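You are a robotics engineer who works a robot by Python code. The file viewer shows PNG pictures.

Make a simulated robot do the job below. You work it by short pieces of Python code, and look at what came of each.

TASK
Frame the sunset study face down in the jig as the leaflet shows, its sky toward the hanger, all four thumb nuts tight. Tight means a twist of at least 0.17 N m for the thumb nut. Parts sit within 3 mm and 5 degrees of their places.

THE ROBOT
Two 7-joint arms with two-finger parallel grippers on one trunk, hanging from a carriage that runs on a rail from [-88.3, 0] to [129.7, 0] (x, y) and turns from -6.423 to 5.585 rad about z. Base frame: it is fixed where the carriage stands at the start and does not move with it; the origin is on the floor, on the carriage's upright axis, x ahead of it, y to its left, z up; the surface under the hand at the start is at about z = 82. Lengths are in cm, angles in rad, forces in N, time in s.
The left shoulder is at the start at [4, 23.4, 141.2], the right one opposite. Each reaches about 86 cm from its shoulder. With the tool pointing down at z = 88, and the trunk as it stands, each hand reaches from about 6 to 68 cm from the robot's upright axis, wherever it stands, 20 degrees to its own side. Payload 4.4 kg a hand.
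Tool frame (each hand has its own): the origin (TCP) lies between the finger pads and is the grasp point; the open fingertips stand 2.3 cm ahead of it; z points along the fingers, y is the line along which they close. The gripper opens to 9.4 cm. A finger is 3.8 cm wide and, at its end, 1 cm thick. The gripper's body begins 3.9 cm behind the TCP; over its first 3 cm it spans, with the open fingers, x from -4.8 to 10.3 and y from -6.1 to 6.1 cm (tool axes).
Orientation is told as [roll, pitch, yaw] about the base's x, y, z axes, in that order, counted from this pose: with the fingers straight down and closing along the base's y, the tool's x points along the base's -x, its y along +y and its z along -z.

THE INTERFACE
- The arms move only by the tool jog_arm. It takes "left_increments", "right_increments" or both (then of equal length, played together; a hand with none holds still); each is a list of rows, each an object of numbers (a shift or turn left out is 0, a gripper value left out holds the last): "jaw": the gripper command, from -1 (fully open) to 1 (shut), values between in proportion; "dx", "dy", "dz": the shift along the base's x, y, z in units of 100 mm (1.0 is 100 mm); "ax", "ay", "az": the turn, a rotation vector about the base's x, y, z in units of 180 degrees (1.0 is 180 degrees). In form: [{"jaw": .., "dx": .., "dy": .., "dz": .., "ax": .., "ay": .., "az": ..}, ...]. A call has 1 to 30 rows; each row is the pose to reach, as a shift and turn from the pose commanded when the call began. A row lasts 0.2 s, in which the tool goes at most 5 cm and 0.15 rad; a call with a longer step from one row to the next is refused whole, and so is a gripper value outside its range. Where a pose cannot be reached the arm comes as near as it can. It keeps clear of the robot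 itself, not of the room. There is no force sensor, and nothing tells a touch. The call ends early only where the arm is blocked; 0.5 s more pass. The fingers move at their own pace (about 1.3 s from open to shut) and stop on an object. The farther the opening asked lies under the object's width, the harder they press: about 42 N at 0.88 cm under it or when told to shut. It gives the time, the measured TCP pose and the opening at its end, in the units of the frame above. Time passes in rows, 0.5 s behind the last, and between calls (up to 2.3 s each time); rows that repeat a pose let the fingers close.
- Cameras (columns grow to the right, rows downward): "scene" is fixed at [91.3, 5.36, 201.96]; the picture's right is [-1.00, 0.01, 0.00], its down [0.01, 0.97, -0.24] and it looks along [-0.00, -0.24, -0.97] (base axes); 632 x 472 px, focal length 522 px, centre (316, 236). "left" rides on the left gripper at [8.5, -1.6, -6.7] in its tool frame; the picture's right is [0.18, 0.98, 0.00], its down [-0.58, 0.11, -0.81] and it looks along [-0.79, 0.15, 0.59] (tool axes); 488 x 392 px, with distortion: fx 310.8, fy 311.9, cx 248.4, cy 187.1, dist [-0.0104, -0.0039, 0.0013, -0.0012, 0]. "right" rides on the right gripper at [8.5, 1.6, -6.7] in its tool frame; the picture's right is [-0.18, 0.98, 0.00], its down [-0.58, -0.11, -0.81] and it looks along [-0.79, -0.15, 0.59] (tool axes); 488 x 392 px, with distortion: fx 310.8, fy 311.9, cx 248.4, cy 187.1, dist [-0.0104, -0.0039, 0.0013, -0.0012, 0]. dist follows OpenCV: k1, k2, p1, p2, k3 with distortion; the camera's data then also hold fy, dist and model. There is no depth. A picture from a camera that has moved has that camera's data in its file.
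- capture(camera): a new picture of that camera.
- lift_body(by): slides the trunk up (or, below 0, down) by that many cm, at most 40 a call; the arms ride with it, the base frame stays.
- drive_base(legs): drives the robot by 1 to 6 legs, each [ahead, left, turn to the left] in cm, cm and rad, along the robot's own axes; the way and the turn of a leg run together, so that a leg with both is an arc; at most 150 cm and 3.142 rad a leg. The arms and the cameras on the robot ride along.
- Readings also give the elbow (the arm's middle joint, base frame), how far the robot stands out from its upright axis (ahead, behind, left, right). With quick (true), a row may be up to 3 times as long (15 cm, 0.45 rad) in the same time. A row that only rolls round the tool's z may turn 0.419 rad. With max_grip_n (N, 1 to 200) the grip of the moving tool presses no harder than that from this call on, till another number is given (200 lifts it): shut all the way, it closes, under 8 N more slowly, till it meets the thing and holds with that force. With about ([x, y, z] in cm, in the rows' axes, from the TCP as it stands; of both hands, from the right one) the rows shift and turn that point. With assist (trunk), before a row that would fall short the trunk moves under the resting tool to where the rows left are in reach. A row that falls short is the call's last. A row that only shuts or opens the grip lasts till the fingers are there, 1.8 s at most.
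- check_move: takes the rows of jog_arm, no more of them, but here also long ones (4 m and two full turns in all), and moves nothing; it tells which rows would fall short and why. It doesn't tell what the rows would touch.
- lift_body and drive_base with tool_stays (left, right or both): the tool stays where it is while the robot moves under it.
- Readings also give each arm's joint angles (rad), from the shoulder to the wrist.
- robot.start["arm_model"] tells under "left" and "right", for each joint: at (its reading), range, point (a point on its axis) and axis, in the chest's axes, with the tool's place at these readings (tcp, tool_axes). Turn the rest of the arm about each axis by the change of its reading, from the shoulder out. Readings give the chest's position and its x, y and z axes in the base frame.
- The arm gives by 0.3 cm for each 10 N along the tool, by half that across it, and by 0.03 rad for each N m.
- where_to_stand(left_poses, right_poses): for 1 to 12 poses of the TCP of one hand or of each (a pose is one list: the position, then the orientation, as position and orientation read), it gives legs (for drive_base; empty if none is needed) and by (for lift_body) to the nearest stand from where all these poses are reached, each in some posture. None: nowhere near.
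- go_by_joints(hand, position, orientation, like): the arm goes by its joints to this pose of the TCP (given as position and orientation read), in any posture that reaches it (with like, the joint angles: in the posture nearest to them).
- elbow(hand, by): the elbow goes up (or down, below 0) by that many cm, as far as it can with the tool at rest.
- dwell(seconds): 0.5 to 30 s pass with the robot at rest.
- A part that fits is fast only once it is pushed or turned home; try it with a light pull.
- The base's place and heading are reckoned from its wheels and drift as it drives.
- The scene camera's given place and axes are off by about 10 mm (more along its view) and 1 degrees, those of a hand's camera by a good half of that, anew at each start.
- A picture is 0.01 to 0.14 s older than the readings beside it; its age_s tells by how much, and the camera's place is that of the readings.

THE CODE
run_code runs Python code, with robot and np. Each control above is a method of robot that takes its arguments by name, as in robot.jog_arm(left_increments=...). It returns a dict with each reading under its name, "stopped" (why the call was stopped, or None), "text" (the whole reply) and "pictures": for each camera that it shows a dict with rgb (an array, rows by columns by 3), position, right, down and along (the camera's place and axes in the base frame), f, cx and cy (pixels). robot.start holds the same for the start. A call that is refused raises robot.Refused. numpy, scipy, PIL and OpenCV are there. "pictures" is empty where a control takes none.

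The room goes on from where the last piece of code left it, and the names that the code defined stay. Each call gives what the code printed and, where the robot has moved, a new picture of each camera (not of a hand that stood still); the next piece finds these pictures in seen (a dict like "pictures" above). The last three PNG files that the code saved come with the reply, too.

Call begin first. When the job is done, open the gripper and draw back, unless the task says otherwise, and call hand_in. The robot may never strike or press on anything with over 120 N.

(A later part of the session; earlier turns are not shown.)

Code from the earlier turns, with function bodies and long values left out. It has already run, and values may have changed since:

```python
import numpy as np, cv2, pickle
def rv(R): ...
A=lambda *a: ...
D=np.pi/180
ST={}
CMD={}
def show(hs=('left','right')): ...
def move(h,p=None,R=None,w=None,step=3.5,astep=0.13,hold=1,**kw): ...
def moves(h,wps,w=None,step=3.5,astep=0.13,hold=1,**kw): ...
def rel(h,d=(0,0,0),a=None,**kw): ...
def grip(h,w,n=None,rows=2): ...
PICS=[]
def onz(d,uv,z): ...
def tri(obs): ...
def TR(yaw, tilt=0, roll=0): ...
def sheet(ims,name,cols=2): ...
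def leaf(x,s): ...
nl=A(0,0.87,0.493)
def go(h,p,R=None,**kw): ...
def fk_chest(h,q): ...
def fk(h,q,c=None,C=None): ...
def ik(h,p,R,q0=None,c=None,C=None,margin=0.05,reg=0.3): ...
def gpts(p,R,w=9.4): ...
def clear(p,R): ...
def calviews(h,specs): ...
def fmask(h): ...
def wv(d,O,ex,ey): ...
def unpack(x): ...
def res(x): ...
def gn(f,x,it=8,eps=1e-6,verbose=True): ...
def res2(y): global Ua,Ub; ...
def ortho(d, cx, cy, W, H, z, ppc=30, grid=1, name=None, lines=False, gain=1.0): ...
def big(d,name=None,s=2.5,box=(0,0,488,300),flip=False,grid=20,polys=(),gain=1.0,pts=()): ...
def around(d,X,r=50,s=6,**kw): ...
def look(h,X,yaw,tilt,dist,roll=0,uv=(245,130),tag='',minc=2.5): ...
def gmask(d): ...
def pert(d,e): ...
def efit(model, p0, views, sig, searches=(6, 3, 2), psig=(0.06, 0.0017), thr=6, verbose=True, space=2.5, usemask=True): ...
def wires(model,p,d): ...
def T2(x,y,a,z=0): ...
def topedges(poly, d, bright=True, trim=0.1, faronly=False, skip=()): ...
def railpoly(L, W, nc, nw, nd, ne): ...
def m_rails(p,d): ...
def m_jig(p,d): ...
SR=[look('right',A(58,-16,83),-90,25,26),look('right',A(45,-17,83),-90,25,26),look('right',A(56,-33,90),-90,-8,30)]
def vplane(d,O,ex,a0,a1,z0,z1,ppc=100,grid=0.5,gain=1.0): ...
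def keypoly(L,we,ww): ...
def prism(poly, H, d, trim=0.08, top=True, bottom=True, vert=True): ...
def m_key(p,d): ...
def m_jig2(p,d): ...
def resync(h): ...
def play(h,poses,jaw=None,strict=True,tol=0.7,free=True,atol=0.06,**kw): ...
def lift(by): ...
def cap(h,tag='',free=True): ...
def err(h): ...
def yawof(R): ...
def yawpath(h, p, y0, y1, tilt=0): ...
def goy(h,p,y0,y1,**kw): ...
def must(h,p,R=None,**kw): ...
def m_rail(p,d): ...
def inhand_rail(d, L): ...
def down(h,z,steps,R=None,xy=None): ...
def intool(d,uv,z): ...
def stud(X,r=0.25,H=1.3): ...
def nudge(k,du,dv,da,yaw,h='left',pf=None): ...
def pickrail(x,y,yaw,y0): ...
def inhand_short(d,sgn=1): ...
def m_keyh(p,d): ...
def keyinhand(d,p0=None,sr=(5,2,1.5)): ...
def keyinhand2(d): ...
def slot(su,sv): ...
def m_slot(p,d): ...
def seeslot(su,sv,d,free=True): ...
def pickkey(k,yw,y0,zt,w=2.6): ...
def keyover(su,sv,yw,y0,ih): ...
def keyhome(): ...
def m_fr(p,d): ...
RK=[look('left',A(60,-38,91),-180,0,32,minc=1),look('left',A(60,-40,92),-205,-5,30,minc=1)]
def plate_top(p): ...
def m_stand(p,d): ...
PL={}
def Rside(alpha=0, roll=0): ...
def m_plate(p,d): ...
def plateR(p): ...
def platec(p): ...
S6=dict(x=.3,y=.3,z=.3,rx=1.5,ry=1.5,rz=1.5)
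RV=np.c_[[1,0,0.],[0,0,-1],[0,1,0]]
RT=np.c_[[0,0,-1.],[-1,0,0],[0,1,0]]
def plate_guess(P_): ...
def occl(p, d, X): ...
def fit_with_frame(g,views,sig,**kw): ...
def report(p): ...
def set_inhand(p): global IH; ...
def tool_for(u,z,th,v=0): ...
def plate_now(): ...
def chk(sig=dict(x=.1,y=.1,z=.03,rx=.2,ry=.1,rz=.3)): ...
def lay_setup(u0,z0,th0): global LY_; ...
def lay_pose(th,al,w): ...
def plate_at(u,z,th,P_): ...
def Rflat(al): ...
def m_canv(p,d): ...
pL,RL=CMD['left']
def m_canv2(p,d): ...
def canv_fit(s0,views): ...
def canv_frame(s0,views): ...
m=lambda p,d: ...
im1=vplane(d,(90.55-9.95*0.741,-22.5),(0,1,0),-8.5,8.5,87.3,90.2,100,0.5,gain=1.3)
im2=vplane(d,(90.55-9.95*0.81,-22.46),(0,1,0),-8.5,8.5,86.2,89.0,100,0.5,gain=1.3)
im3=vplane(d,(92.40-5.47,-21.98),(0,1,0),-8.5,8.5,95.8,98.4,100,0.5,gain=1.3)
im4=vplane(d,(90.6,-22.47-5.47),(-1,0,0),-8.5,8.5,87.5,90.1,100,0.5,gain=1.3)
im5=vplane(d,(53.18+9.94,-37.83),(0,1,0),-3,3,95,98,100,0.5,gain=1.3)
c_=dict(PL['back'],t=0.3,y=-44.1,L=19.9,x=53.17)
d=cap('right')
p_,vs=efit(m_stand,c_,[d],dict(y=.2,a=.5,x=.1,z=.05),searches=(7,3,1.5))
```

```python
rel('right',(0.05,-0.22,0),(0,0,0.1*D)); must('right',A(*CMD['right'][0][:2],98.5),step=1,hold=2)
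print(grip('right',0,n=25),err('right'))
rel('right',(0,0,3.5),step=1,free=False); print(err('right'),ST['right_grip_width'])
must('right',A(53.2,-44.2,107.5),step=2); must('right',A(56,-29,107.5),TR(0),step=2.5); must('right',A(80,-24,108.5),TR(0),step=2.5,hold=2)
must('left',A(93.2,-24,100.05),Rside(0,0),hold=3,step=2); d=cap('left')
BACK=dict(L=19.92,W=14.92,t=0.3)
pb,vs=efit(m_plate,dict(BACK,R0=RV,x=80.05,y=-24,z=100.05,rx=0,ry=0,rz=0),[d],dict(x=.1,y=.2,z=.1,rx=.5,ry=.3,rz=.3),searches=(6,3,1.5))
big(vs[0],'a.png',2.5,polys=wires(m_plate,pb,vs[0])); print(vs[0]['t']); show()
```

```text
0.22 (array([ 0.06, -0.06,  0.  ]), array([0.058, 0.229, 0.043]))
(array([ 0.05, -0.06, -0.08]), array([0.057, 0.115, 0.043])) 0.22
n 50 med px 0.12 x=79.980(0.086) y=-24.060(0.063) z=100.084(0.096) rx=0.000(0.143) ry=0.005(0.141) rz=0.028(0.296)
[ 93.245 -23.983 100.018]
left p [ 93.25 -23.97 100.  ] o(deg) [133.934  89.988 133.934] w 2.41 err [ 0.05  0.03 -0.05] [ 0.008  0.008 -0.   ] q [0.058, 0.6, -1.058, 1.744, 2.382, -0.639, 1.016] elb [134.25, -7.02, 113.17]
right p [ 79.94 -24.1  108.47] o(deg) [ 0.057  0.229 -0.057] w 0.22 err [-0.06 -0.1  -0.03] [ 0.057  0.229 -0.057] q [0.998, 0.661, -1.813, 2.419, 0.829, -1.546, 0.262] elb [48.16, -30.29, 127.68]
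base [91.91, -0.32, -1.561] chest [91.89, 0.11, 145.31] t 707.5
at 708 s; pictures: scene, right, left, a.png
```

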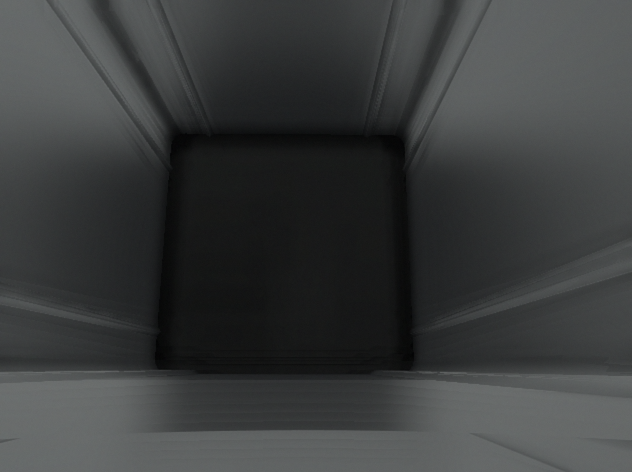

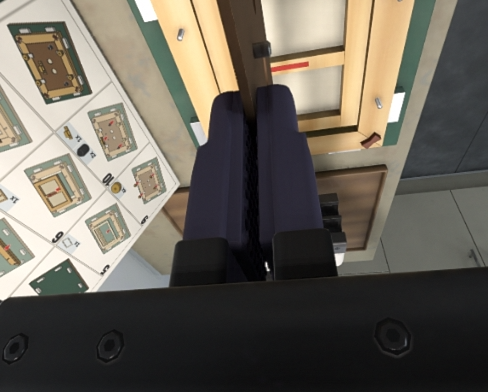

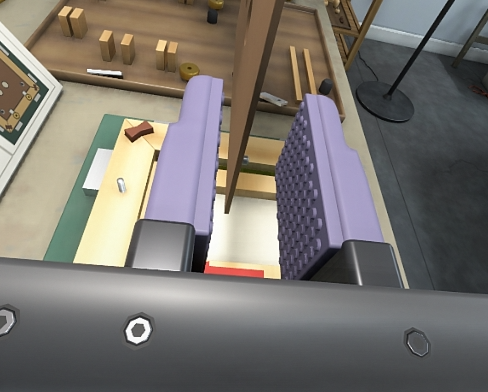

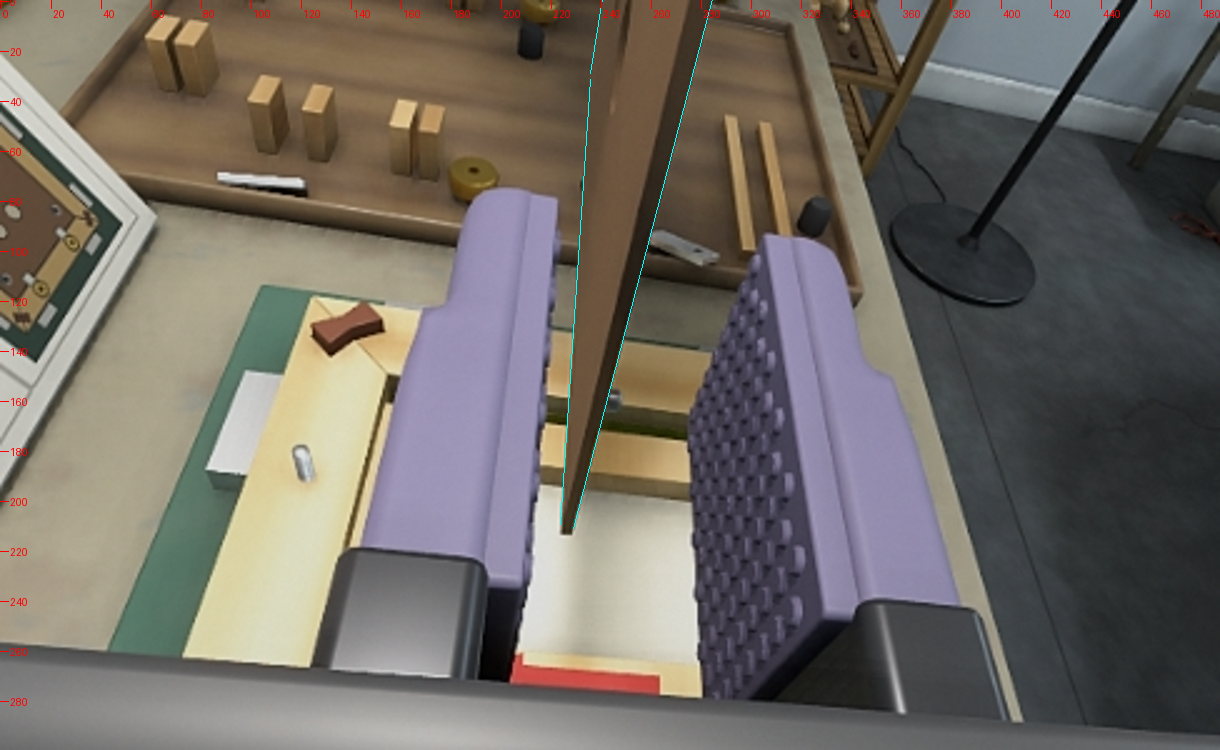

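```python
must('left',A(90.82,-24.06,100.1),Rside(0,0),hold=3,step=1)
print(grip('left',0,n=30),err('left'),err('right'))
grip('right',3.0); rel('right',(0,0,3),step=1.5); print(ST['left_grip_width'],err('left'))
rel('left',(11,0,0),step=2.5); rel('left',(0,0,2))
must('right',A(68,-30,110),TR(0),w=9.4); must('right',A(68,-24,104),TR(0))
moves('left',[(A(102,-22.4,102),Rside(15,45)),(A(102,-22.4,100),Rside(22,90))],astep=0.07)
must('left',A(100.2,-22.4,96),Rside(22,90),hold=3,step=1.5)
VO=[look('right',A(85,-21,87),-70,5,30,uv=(255,130)),look('right',A(86,-22.4,87),0,22,33,uv=(255,130))]
def plate_guess(P_,ov=0.9): 
    pL,RL=CMD['left']; c=pL+RL@A(0,0,ov+P_['L']/2); return dict(P_,R0=RL@RT,x=c[0],y=c[1],z=c[2],rx=0,ry=0,rz=0)
pm,vs,m=fit_with_frame(plate_guess(BACK),VO,dict(S6,L=.05,W=.05),searches=(4,2,1.2))
report(pm); sheet([big(d,s=2,polys=wires(m,pm,d)) for d in vs],'a.png')
pL,RL=CMD['left']; print((platec(pm)-pL)@RL, rv(RL.T@plateR(pm)@RT.T)/D)
```

```text
0.19 (array([ 0.03,  0.02, -0.07]), array([-0.012,  0.001, -0.115])) (array([-0.01, -0.08, -0.09]), array([ 0.057,  0.229, -0.057]))
0.19 (array([ 0.03,  0.01, -0.08]), array([-0.016, -0.102, -0.057]))
too close [ 83.194  -9.604 104.039] 1.189632891614096
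Traceback (most recent call last):
  File "code82", line 12, in <module>
    pm,vs,m=fit_with_frame(plate_guess(BACK),VO,dict(S6,L=.05,W=.05),searches=(4,2,1.2))
            ~~~~~~~~~~~~~~^^^^^^^^^^^^^^^^^^^^^^^^^^^^^^^^^^^^^^^^^^^^^^^^^^^^^^^^^^^^^^
  File "code60", line 15, in fit_with_frame
    for s in m_fr(FR,d):
             ~~~~^^^^^^
  File "code47", line 6, in m_fr
    out=m_jig(p,d); T=T2(*TJ(p['u'],p['v'],0)[:2],p['a']+p['fa'],p['zr'])
  File "code20", line 107, in m_jig
    out+=topedges(poly,d,faronly=True,trim=0.3)
         ~~~~~~~~^^^^^^^^^^^^^^^^^^^^^^^^^^^^^^
TypeError: 'NoneType' object is not subscriptable
at 726 s; pictures: scene, right, left
```

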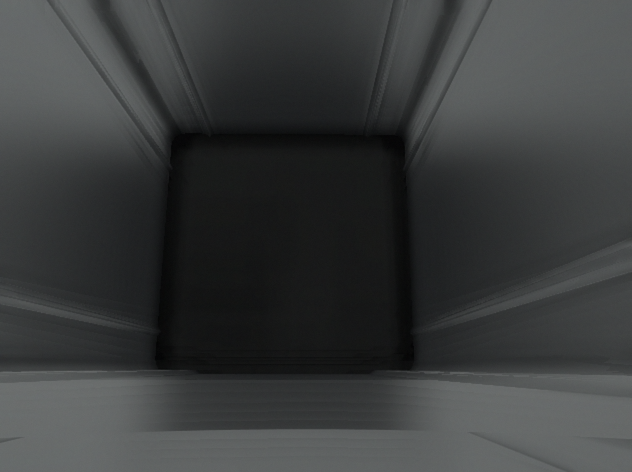

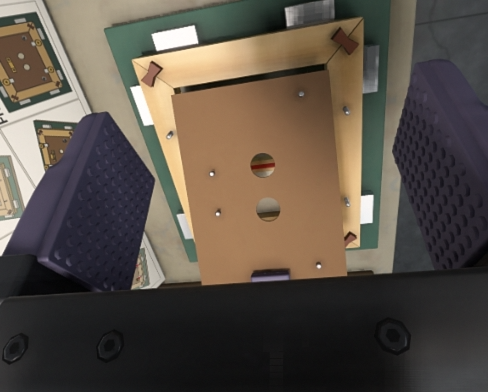

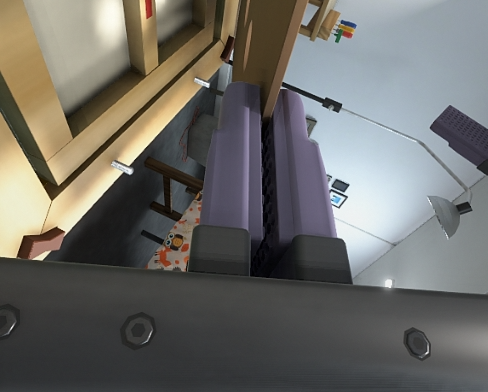

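```python
def clear(p,R):
    G=gpts(p,R); m=[]
    for g in G:
        c=min(g[1]+63,g[2]-83.5)
        if 68<g[0]<116 and g[2]<112: c=min(c,nl@(g-leaf(0,0)))
        if 40<g[0]<68 and -48<g[1]<-28: c=min(c,g[2]-85.5)
        if 73<g[0]<108 and -37<g[1]<-8: c=min(c,g[2]-87.5)
        m.append(c)
    return min(m)
VO=[look('right',A(85,-21,87),-70,5,30,uv=(255,130)),look('right',A(86,-22.4,87),0,22,33,uv=(255,130))]
pm,vs,m=fit_with_frame(plate_guess(BACK),VO,dict(S6,L=.05,W=.05),searches=(4,2,1.2))
report(pm); sheet([big(d,s=2,polys=wires(m,pm,d)) for d in vs],'a.png')
pL,RL=CMD['left']; print((platec(pm)-pL)@RL, rv(RL.T@plateR(pm)@RT.T)/D)
```

```text
n 1096 med px 0.12 L=19.969(0.034) W=14.918(0.024) x=89.961(0.024) y=-22.277(0.017) z=92.024(0.026) rx=0.606(0.181) ry=-0.506(0.201) rz=-0.047(0.088)
(-1, -1) [-9.797 -7.357 87.988]  (-1, 1) [-9.885  7.56  88.139]  (1, -1) [ 8.651 -7.326 95.632]  (1, 1) [ 8.564  7.591 95.782]  
[-0.123  0.149 10.983] [ 0.506 -0.047 -0.606]
at 731 s; pictures: scene, a.png
```

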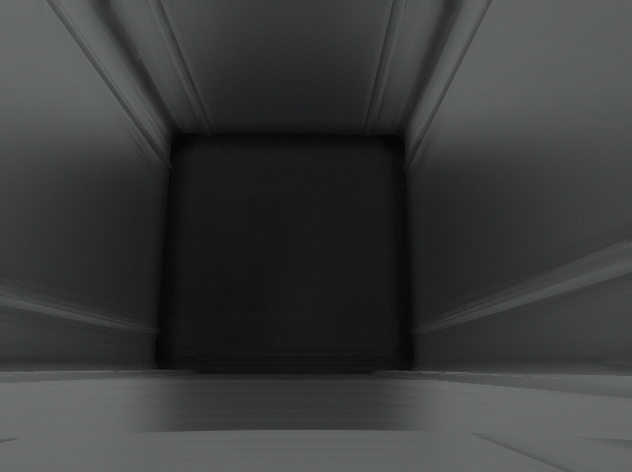

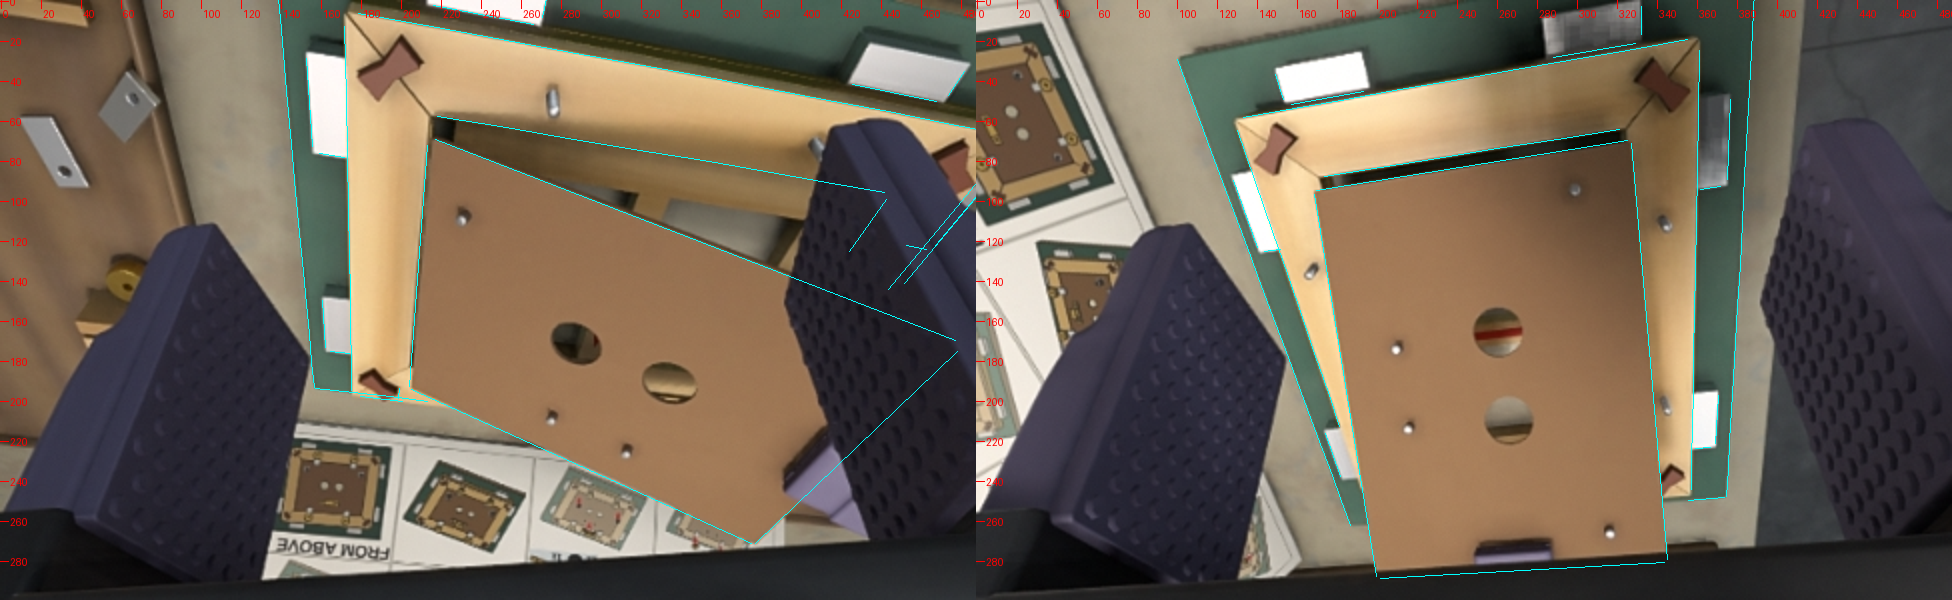

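```python
set_inhand(pm)
must('left',*tool_for(-9.75,86.9,19),step=0.8,astep=0.03,hold=3); pm,d,m=chk()
set_inhand(pm); must('left',*tool_for(-9.8,86.7,19),step=0.8,hold=3); pm,d,m=chk(); big(d,'a.png',2.5)
```

```text
n 675 med px 0.12 x=90.348(0.014) y=-22.417(0.015) z=90.286(0.023) rx=-0.119(0.187) ry=0.059(0.095) rz=0.166(0.088)
(-1, -1) [-9.666 -7.512 86.924]  (-1, 1) [-9.697  7.406 86.881]  (1, -1) [ 9.222 -7.454 93.406]  (1, 1) [ 9.191  7.463 93.363]  
n 619 med px 0.12 x=89.941(0.016) y=-22.405(0.015) z=90.101(0.023) rx=0.157(0.186) ry=-0.046(0.096) rz=-0.321(0.093)
(-1, -1) [-10.115  -7.415  86.668]  (-1, 1) [-10.05    7.502  86.734]  (1, -1) [ 8.761 -7.527 93.185]  (1, 1) [ 8.826  7.39  93.251]
at 734 s; pictures: scene, left, a.png
```

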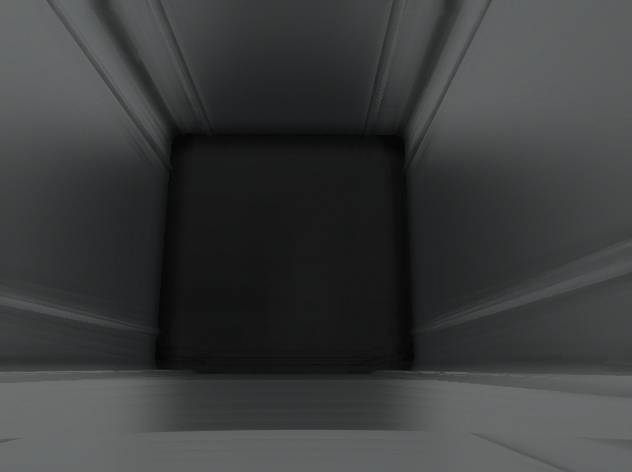

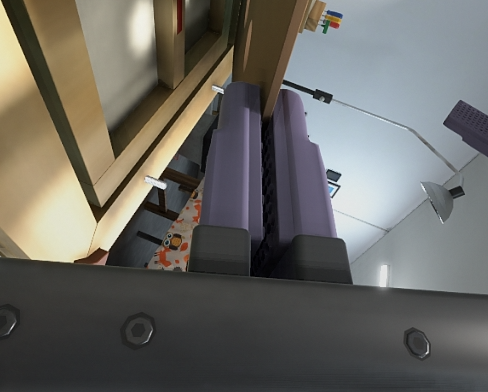

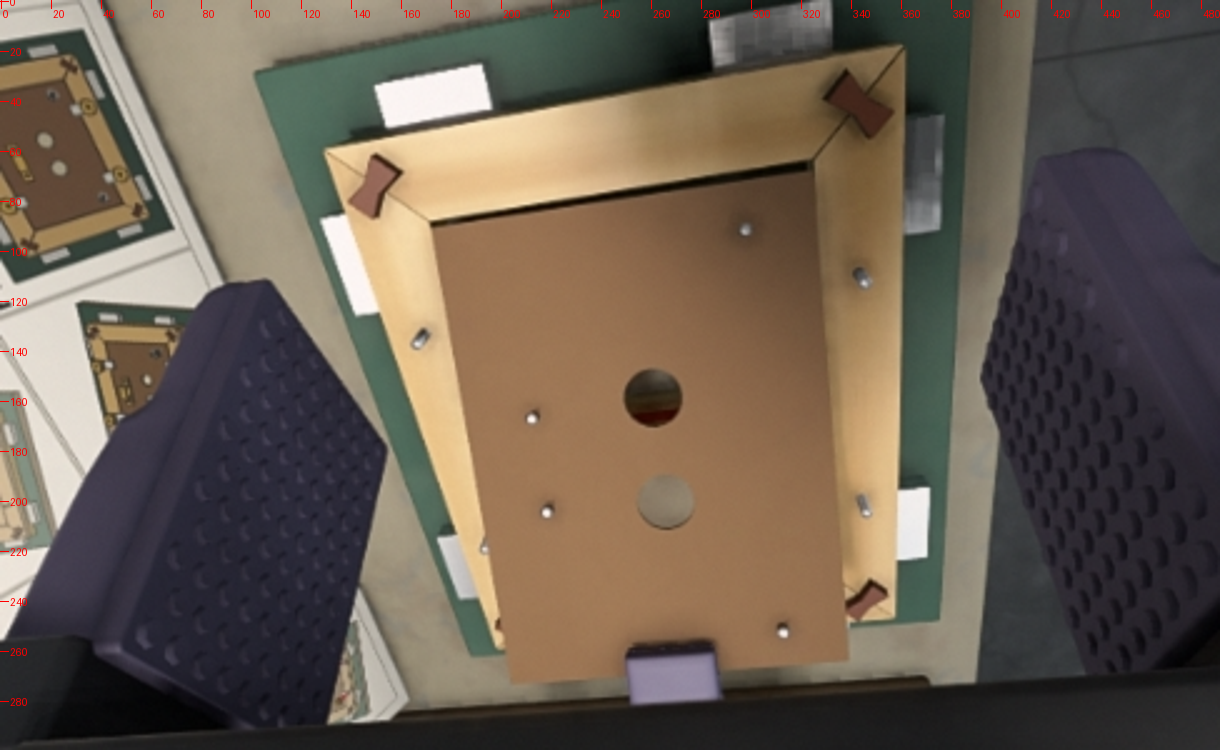

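```python
_mp=m_plate
def m_plate(p,d):
    out=_mp(p,d); x=plateR(p)[:,0]
    for i in(6,7): out[i]=(out[i][0],out[i][1],x,out[i][3])
    return out
pm,d,m=chk()
must('left',*tool_for(-9.82,86.15,19),step=0.3,hold=2,free=False); pm,d,m=chk(); print(err('left'))
must('left',*tool_for(-9.92,85.9,19),step=0.2,hold=2,free=False); pm,d,m=chk(); print(err('left'))
big(d,'a.png',6,(160,45,350,125))
```

```text
n 620 med px 0.11 x=90.227(0.015) y=-22.416(0.015) z=90.070(0.022) rx=-0.095(0.184) ry=0.061(0.095) rz=-0.376(0.087)
(-1, -1) [-9.853 -7.416 86.683]  (-1, 1) [-9.752  7.501 86.692]  (1, -1) [ 9.035 -7.547 93.165]  (1, 1) [ 9.136  7.37  93.173]  
n 680 med px 0.11 x=90.236(0.014) y=-22.361(0.015) z=89.516(0.024) rx=-0.034(0.189) ry=0.061(0.097) rz=-0.291(0.093)
(-1, -1) [-9.831 -7.376 86.125]  (-1, 1) [-9.757  7.541 86.142]  (1, -1) [ 9.057 -7.478 92.606]  (1, 1) [ 9.131  7.44  92.623]  
(array([-0.084, -0.116, -0.094]), array([ 0.08 ,  0.057, -0.257]))
n 641 med px 0.12 x=89.996(0.034) y=-22.353(0.015) z=89.323(0.024) rx=-0.076(0.185) ry=0.030(0.098) rz=-0.328(0.105)
(-1, -1) [-10.076  -7.362  85.931]  (-1, 1) [-9.988  7.555 85.94 ]  (1, -1) [ 8.809 -7.476 92.422]  (1, 1) [ 8.896  7.441 92.432]  
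(array([-0.034, -0.037,  0.076]), array([ 0.367,  0.227, -0.086]))
at 736 s; pictures: scene, left, a.png
```

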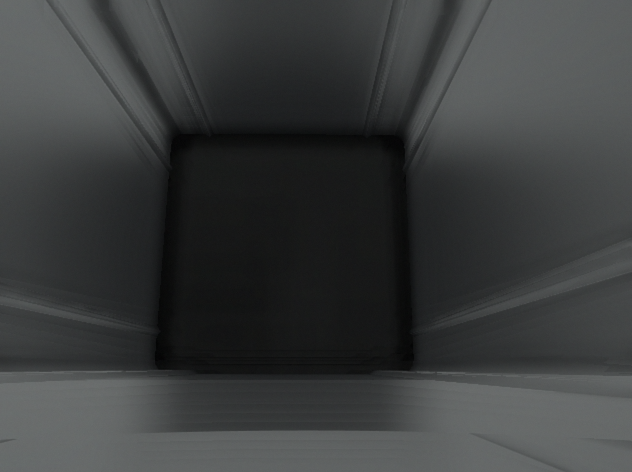

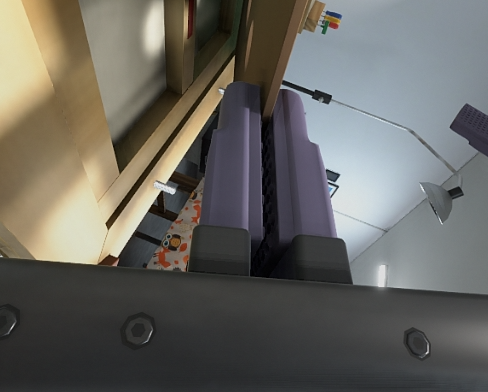

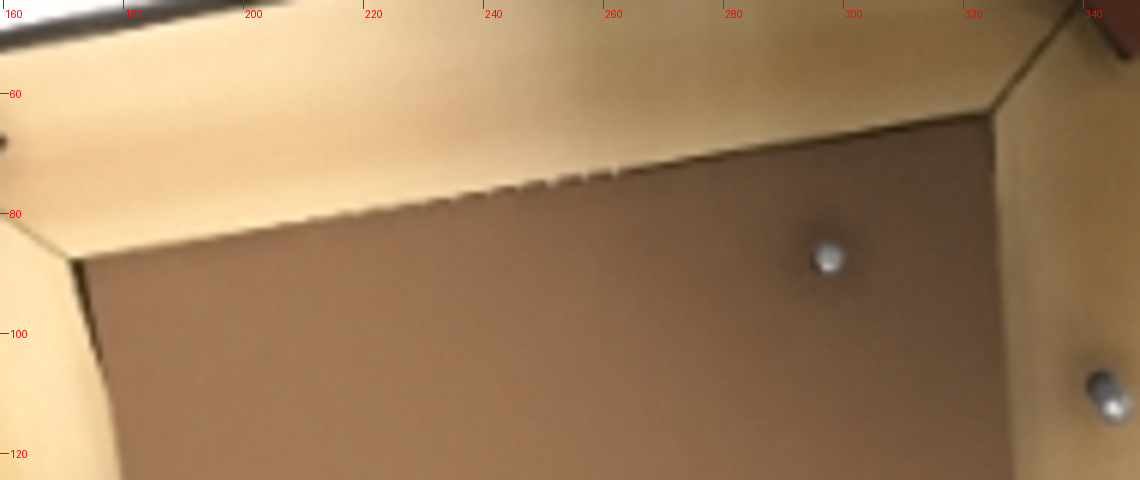

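```python
rel('left',(0.02,0,0),(0,0,0.2*D),hold=2,free=False); pm,d,m=chk()
lay_setup(-9.92,85.9,19)
print(grip('left',3.0,rows=3)); d0=cap('right')
th1=19-np.degrees(1.35/19.9)
# the board rocks on the canvas's end, so its foot rises about 2.5 mm as it flattens
poses=[lay_pose(th1+(7.6-th1)*s,19+26*s,3.0) for s in np.linspace(0,1,18)]
play('left',poses+[poses[-1]]*2,free=False); print(err('left'))
d=cap('right'); pm,vs,m=fit_with_frame(plate_at(-9.96,86.0,7,dict(BACK,L=19.95)),[d],dict(x=.1,y=.1,z=.2,rx=.2,ry=1,rz=.5),searches=(3,2,1.2)); report(pm)
sheet([big(d0,s=2),big(d,s=2)],'a.png'); show(('left',))
```

```text
n 641 med px 0.12 x=89.999(0.034) y=-22.355(0.015) z=89.327(0.024) rx=-0.075(0.185) ry=0.031(0.098) rz=-0.406(0.108)
(-1, -1) [-10.056  -7.384  85.932]  (-1, 1) [-10.002   7.534  85.947]  (1, -1) [ 8.828 -7.459 92.423]  (1, 1) [ 8.883  7.458 92.439]  
edge in tool [-0.124  0.054  0.951]
2.99
(array([ 0.094, -0.047, -0.062]), array([-0.28 , -0.067,  0.238]))
n 734 med px 0.11 x=90.426(0.059) y=-22.321(0.014) z=87.510(0.043) rx=-0.055(0.178) ry=1.803(0.396) rz=-0.004(0.113)
(-1, -1) [-10.131  -7.386  86.464]  (-1, 1) [-10.128   7.534  86.45 ]  (1, -1) [ 9.737 -7.388 88.271]  (1, 1) [ 9.74   7.532 88.257]  
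left p [100.37 -22.58  90.07] o(deg) [45.378  0.63  89.84 ] w 2.99 err [ 0.094 -0.047 -0.062] [-0.28  -0.067  0.238] q [0.925, 0.6, -2.306, 1.834, 2.555, 0.25, 2.841] elb [134.66, -27.94, 124.14]
base [91.91, -0.32, -1.561] chest [91.84, 0.02, 145.17] t 742.0
at 742 s; pictures: scene, left, a.png
```

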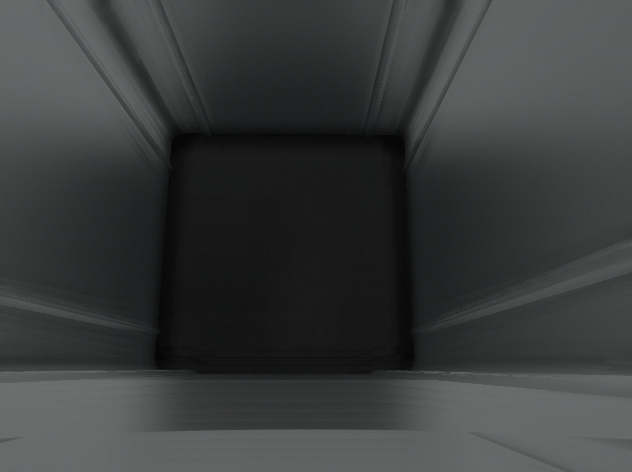

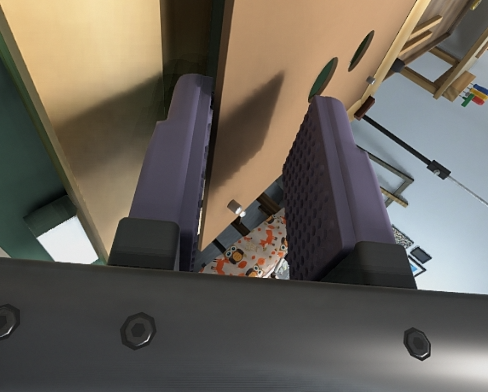

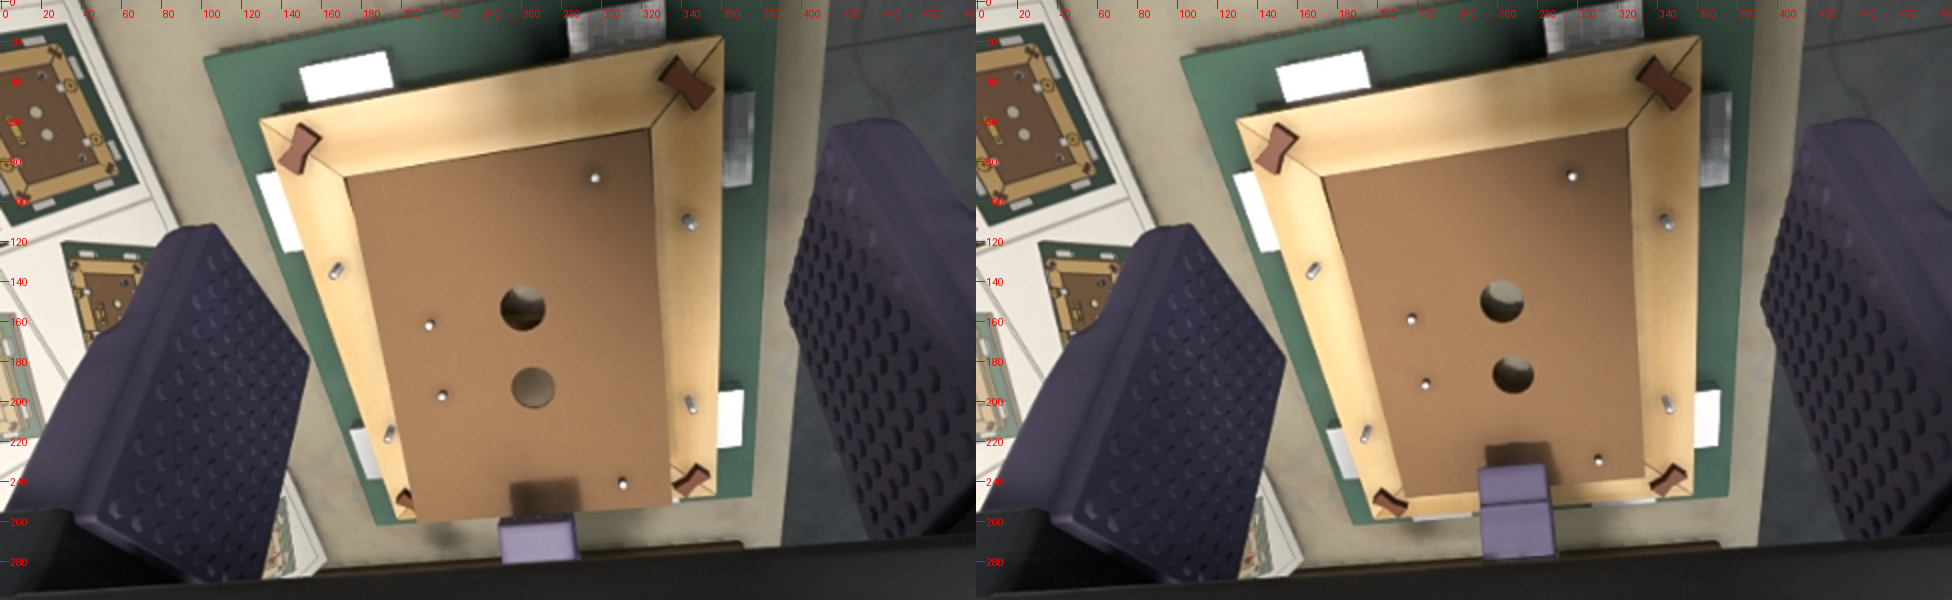

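```python
move('left',*lay_pose(6.5,45,3.0),hold=2,free=False); print(err('left'))
tz=CMD['left'][1][:,2]; p0_=CMD['left'][0].copy()
moves('left',[(p0_-tz*0.5,None),(p0_-tz*0.5+A(1.6,0,0.2),None)],step=0.2,hold=2,free=False)
d=cap('right'); dL=cap('left'); sheet([big(d,s=2.5),big(dL,s=2.5)],'a.png',1)
```

```text
(array([ 0.047,  0.073, -0.172]), array([-0.28 ,  0.048,  0.008]))
at 746 s; pictures: scene, left, a.png
```

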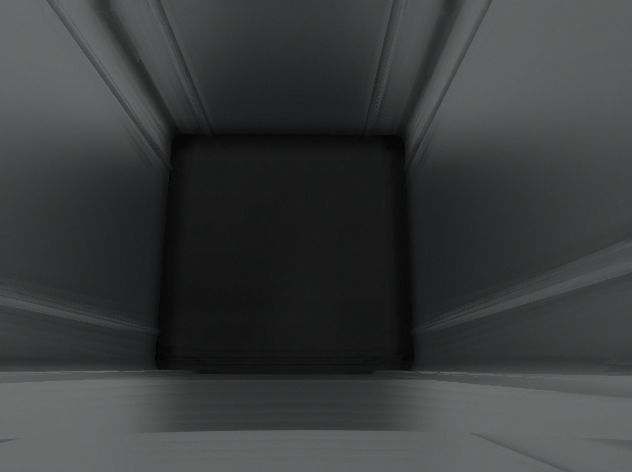

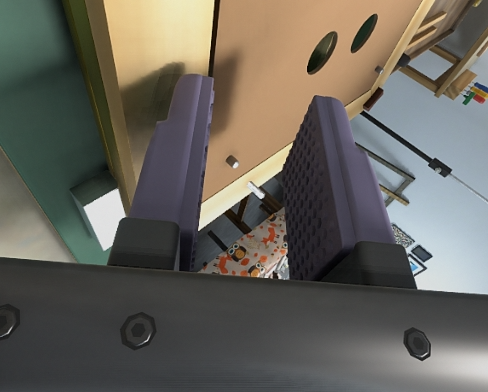

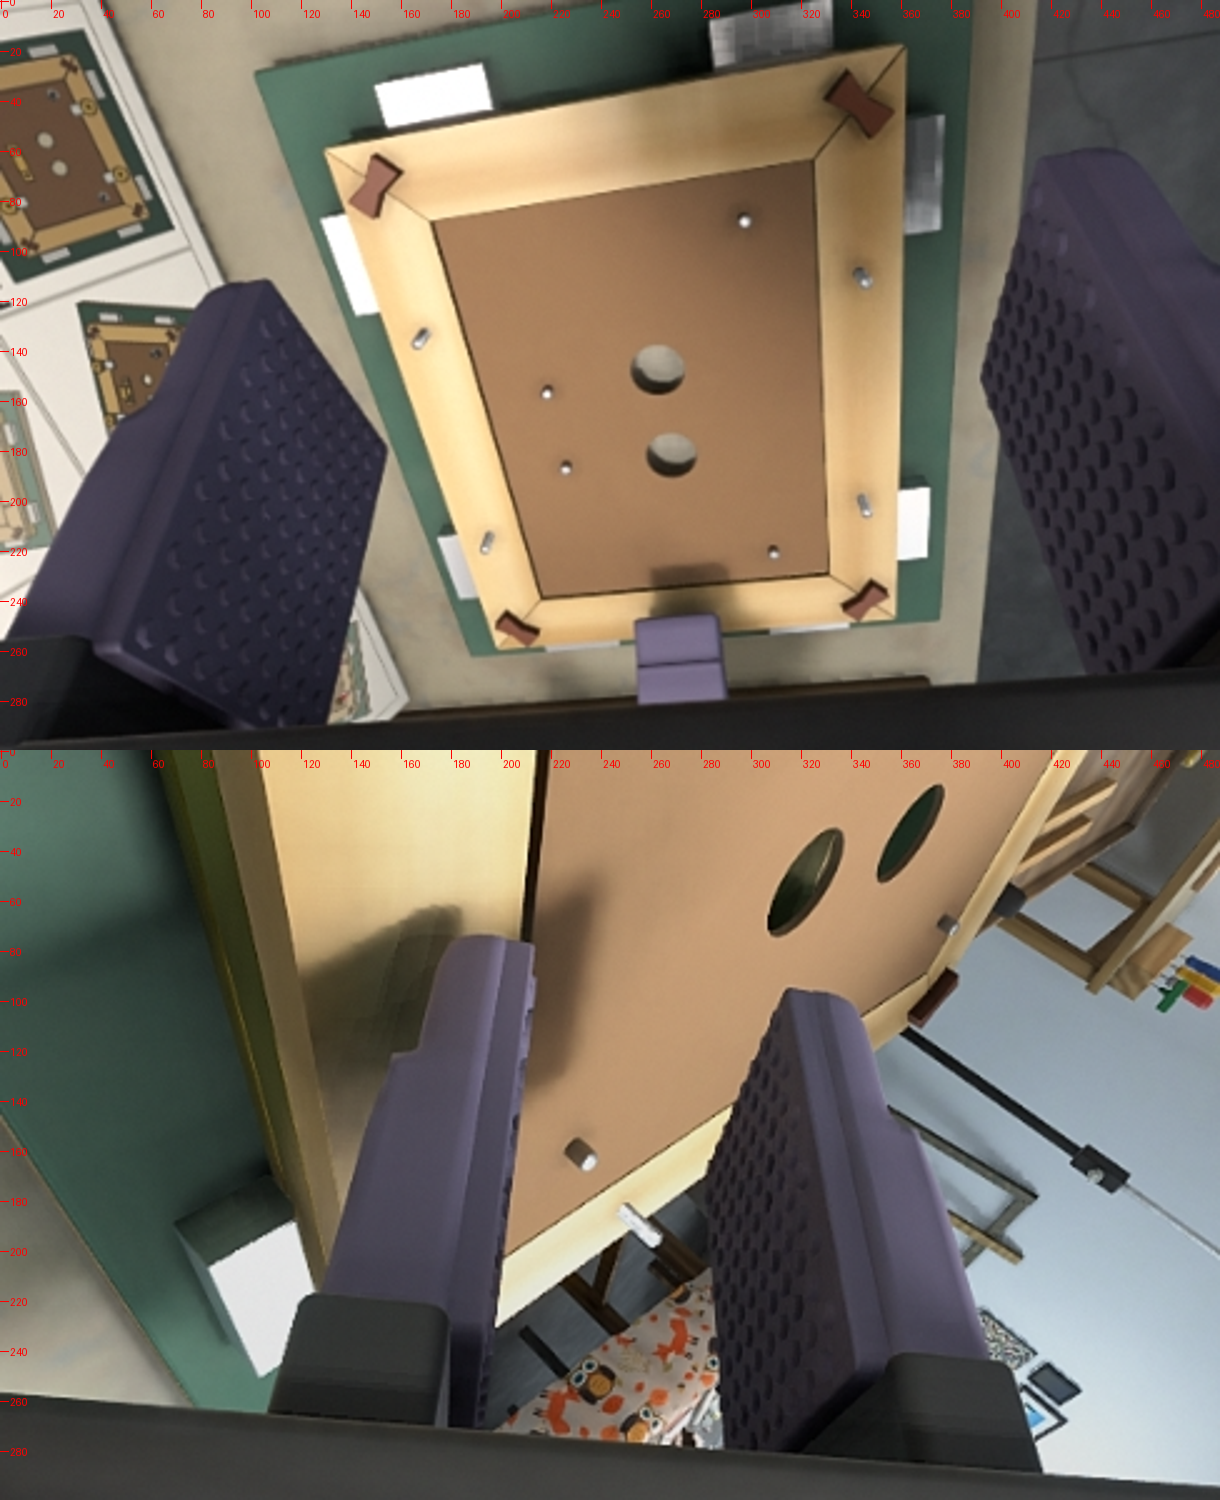

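```python
rel('left',(5,0,5)); moves('left',[(A(110,-23,101),Rside(30,45)),(A(112,-24,102),Rside(35,0))]); must('left',A(114,-25,103),TR(-10)); goy('left',A(120,-26,103),-10,-180,w=9.4)
c1=onz(SR[0],(302,183),82.9); c2=onz(SR[0],(357,145),83.2); c3=onz(RK[0],(261,25),83.4); c4=onz(SR[1],(185,250),83); print(c1,c2,c3,c4)
must('right',A(68,-20,102),TR(-30))
W12=[look('right',(c1+c2)/2,-90,20,20),look('right',(c1+c2)/2,0,10,19),look('right',(c1+c2)/2,-90,-10,19),look('right',(c1+c2)/2,-170,10,19)]
sheet([big(d,s=4,box=(140,50,380,220),gain=1.2) for d in W12 if d],'a.png')
W3=[look('right',c3,-90,15,19),look('right',c3,-20,5,19),look('right',c3,-160,5,19)]
must('right',A(55,-28,97),TR(-90))
W4=[look('right',c4,-90,15,19),look('right',c4,-20,5,19),look('right',c4,-160,5,19)]
sheet([big(d,s=5,box=(185,75,305,185),gain=1.2) for d in W3+W4 if d],'b.png',3)
```

```text
[ 62.405 -21.445  82.9  ] [ 67.114 -18.313  83.2  ] [ 66.918 -38.228  83.4  ] [ 36.777 -28.9    83.   ]
too close [ 68.675 -20.809  91.848] 1.061897674290364
too close [ 68.514 -35.314  92.487] 1.5083677686755976
too close [ 71.644 -38.206  91.843] 2.216868794328221
at 782 s; pictures: scene, right, left, a.png, b.png
```

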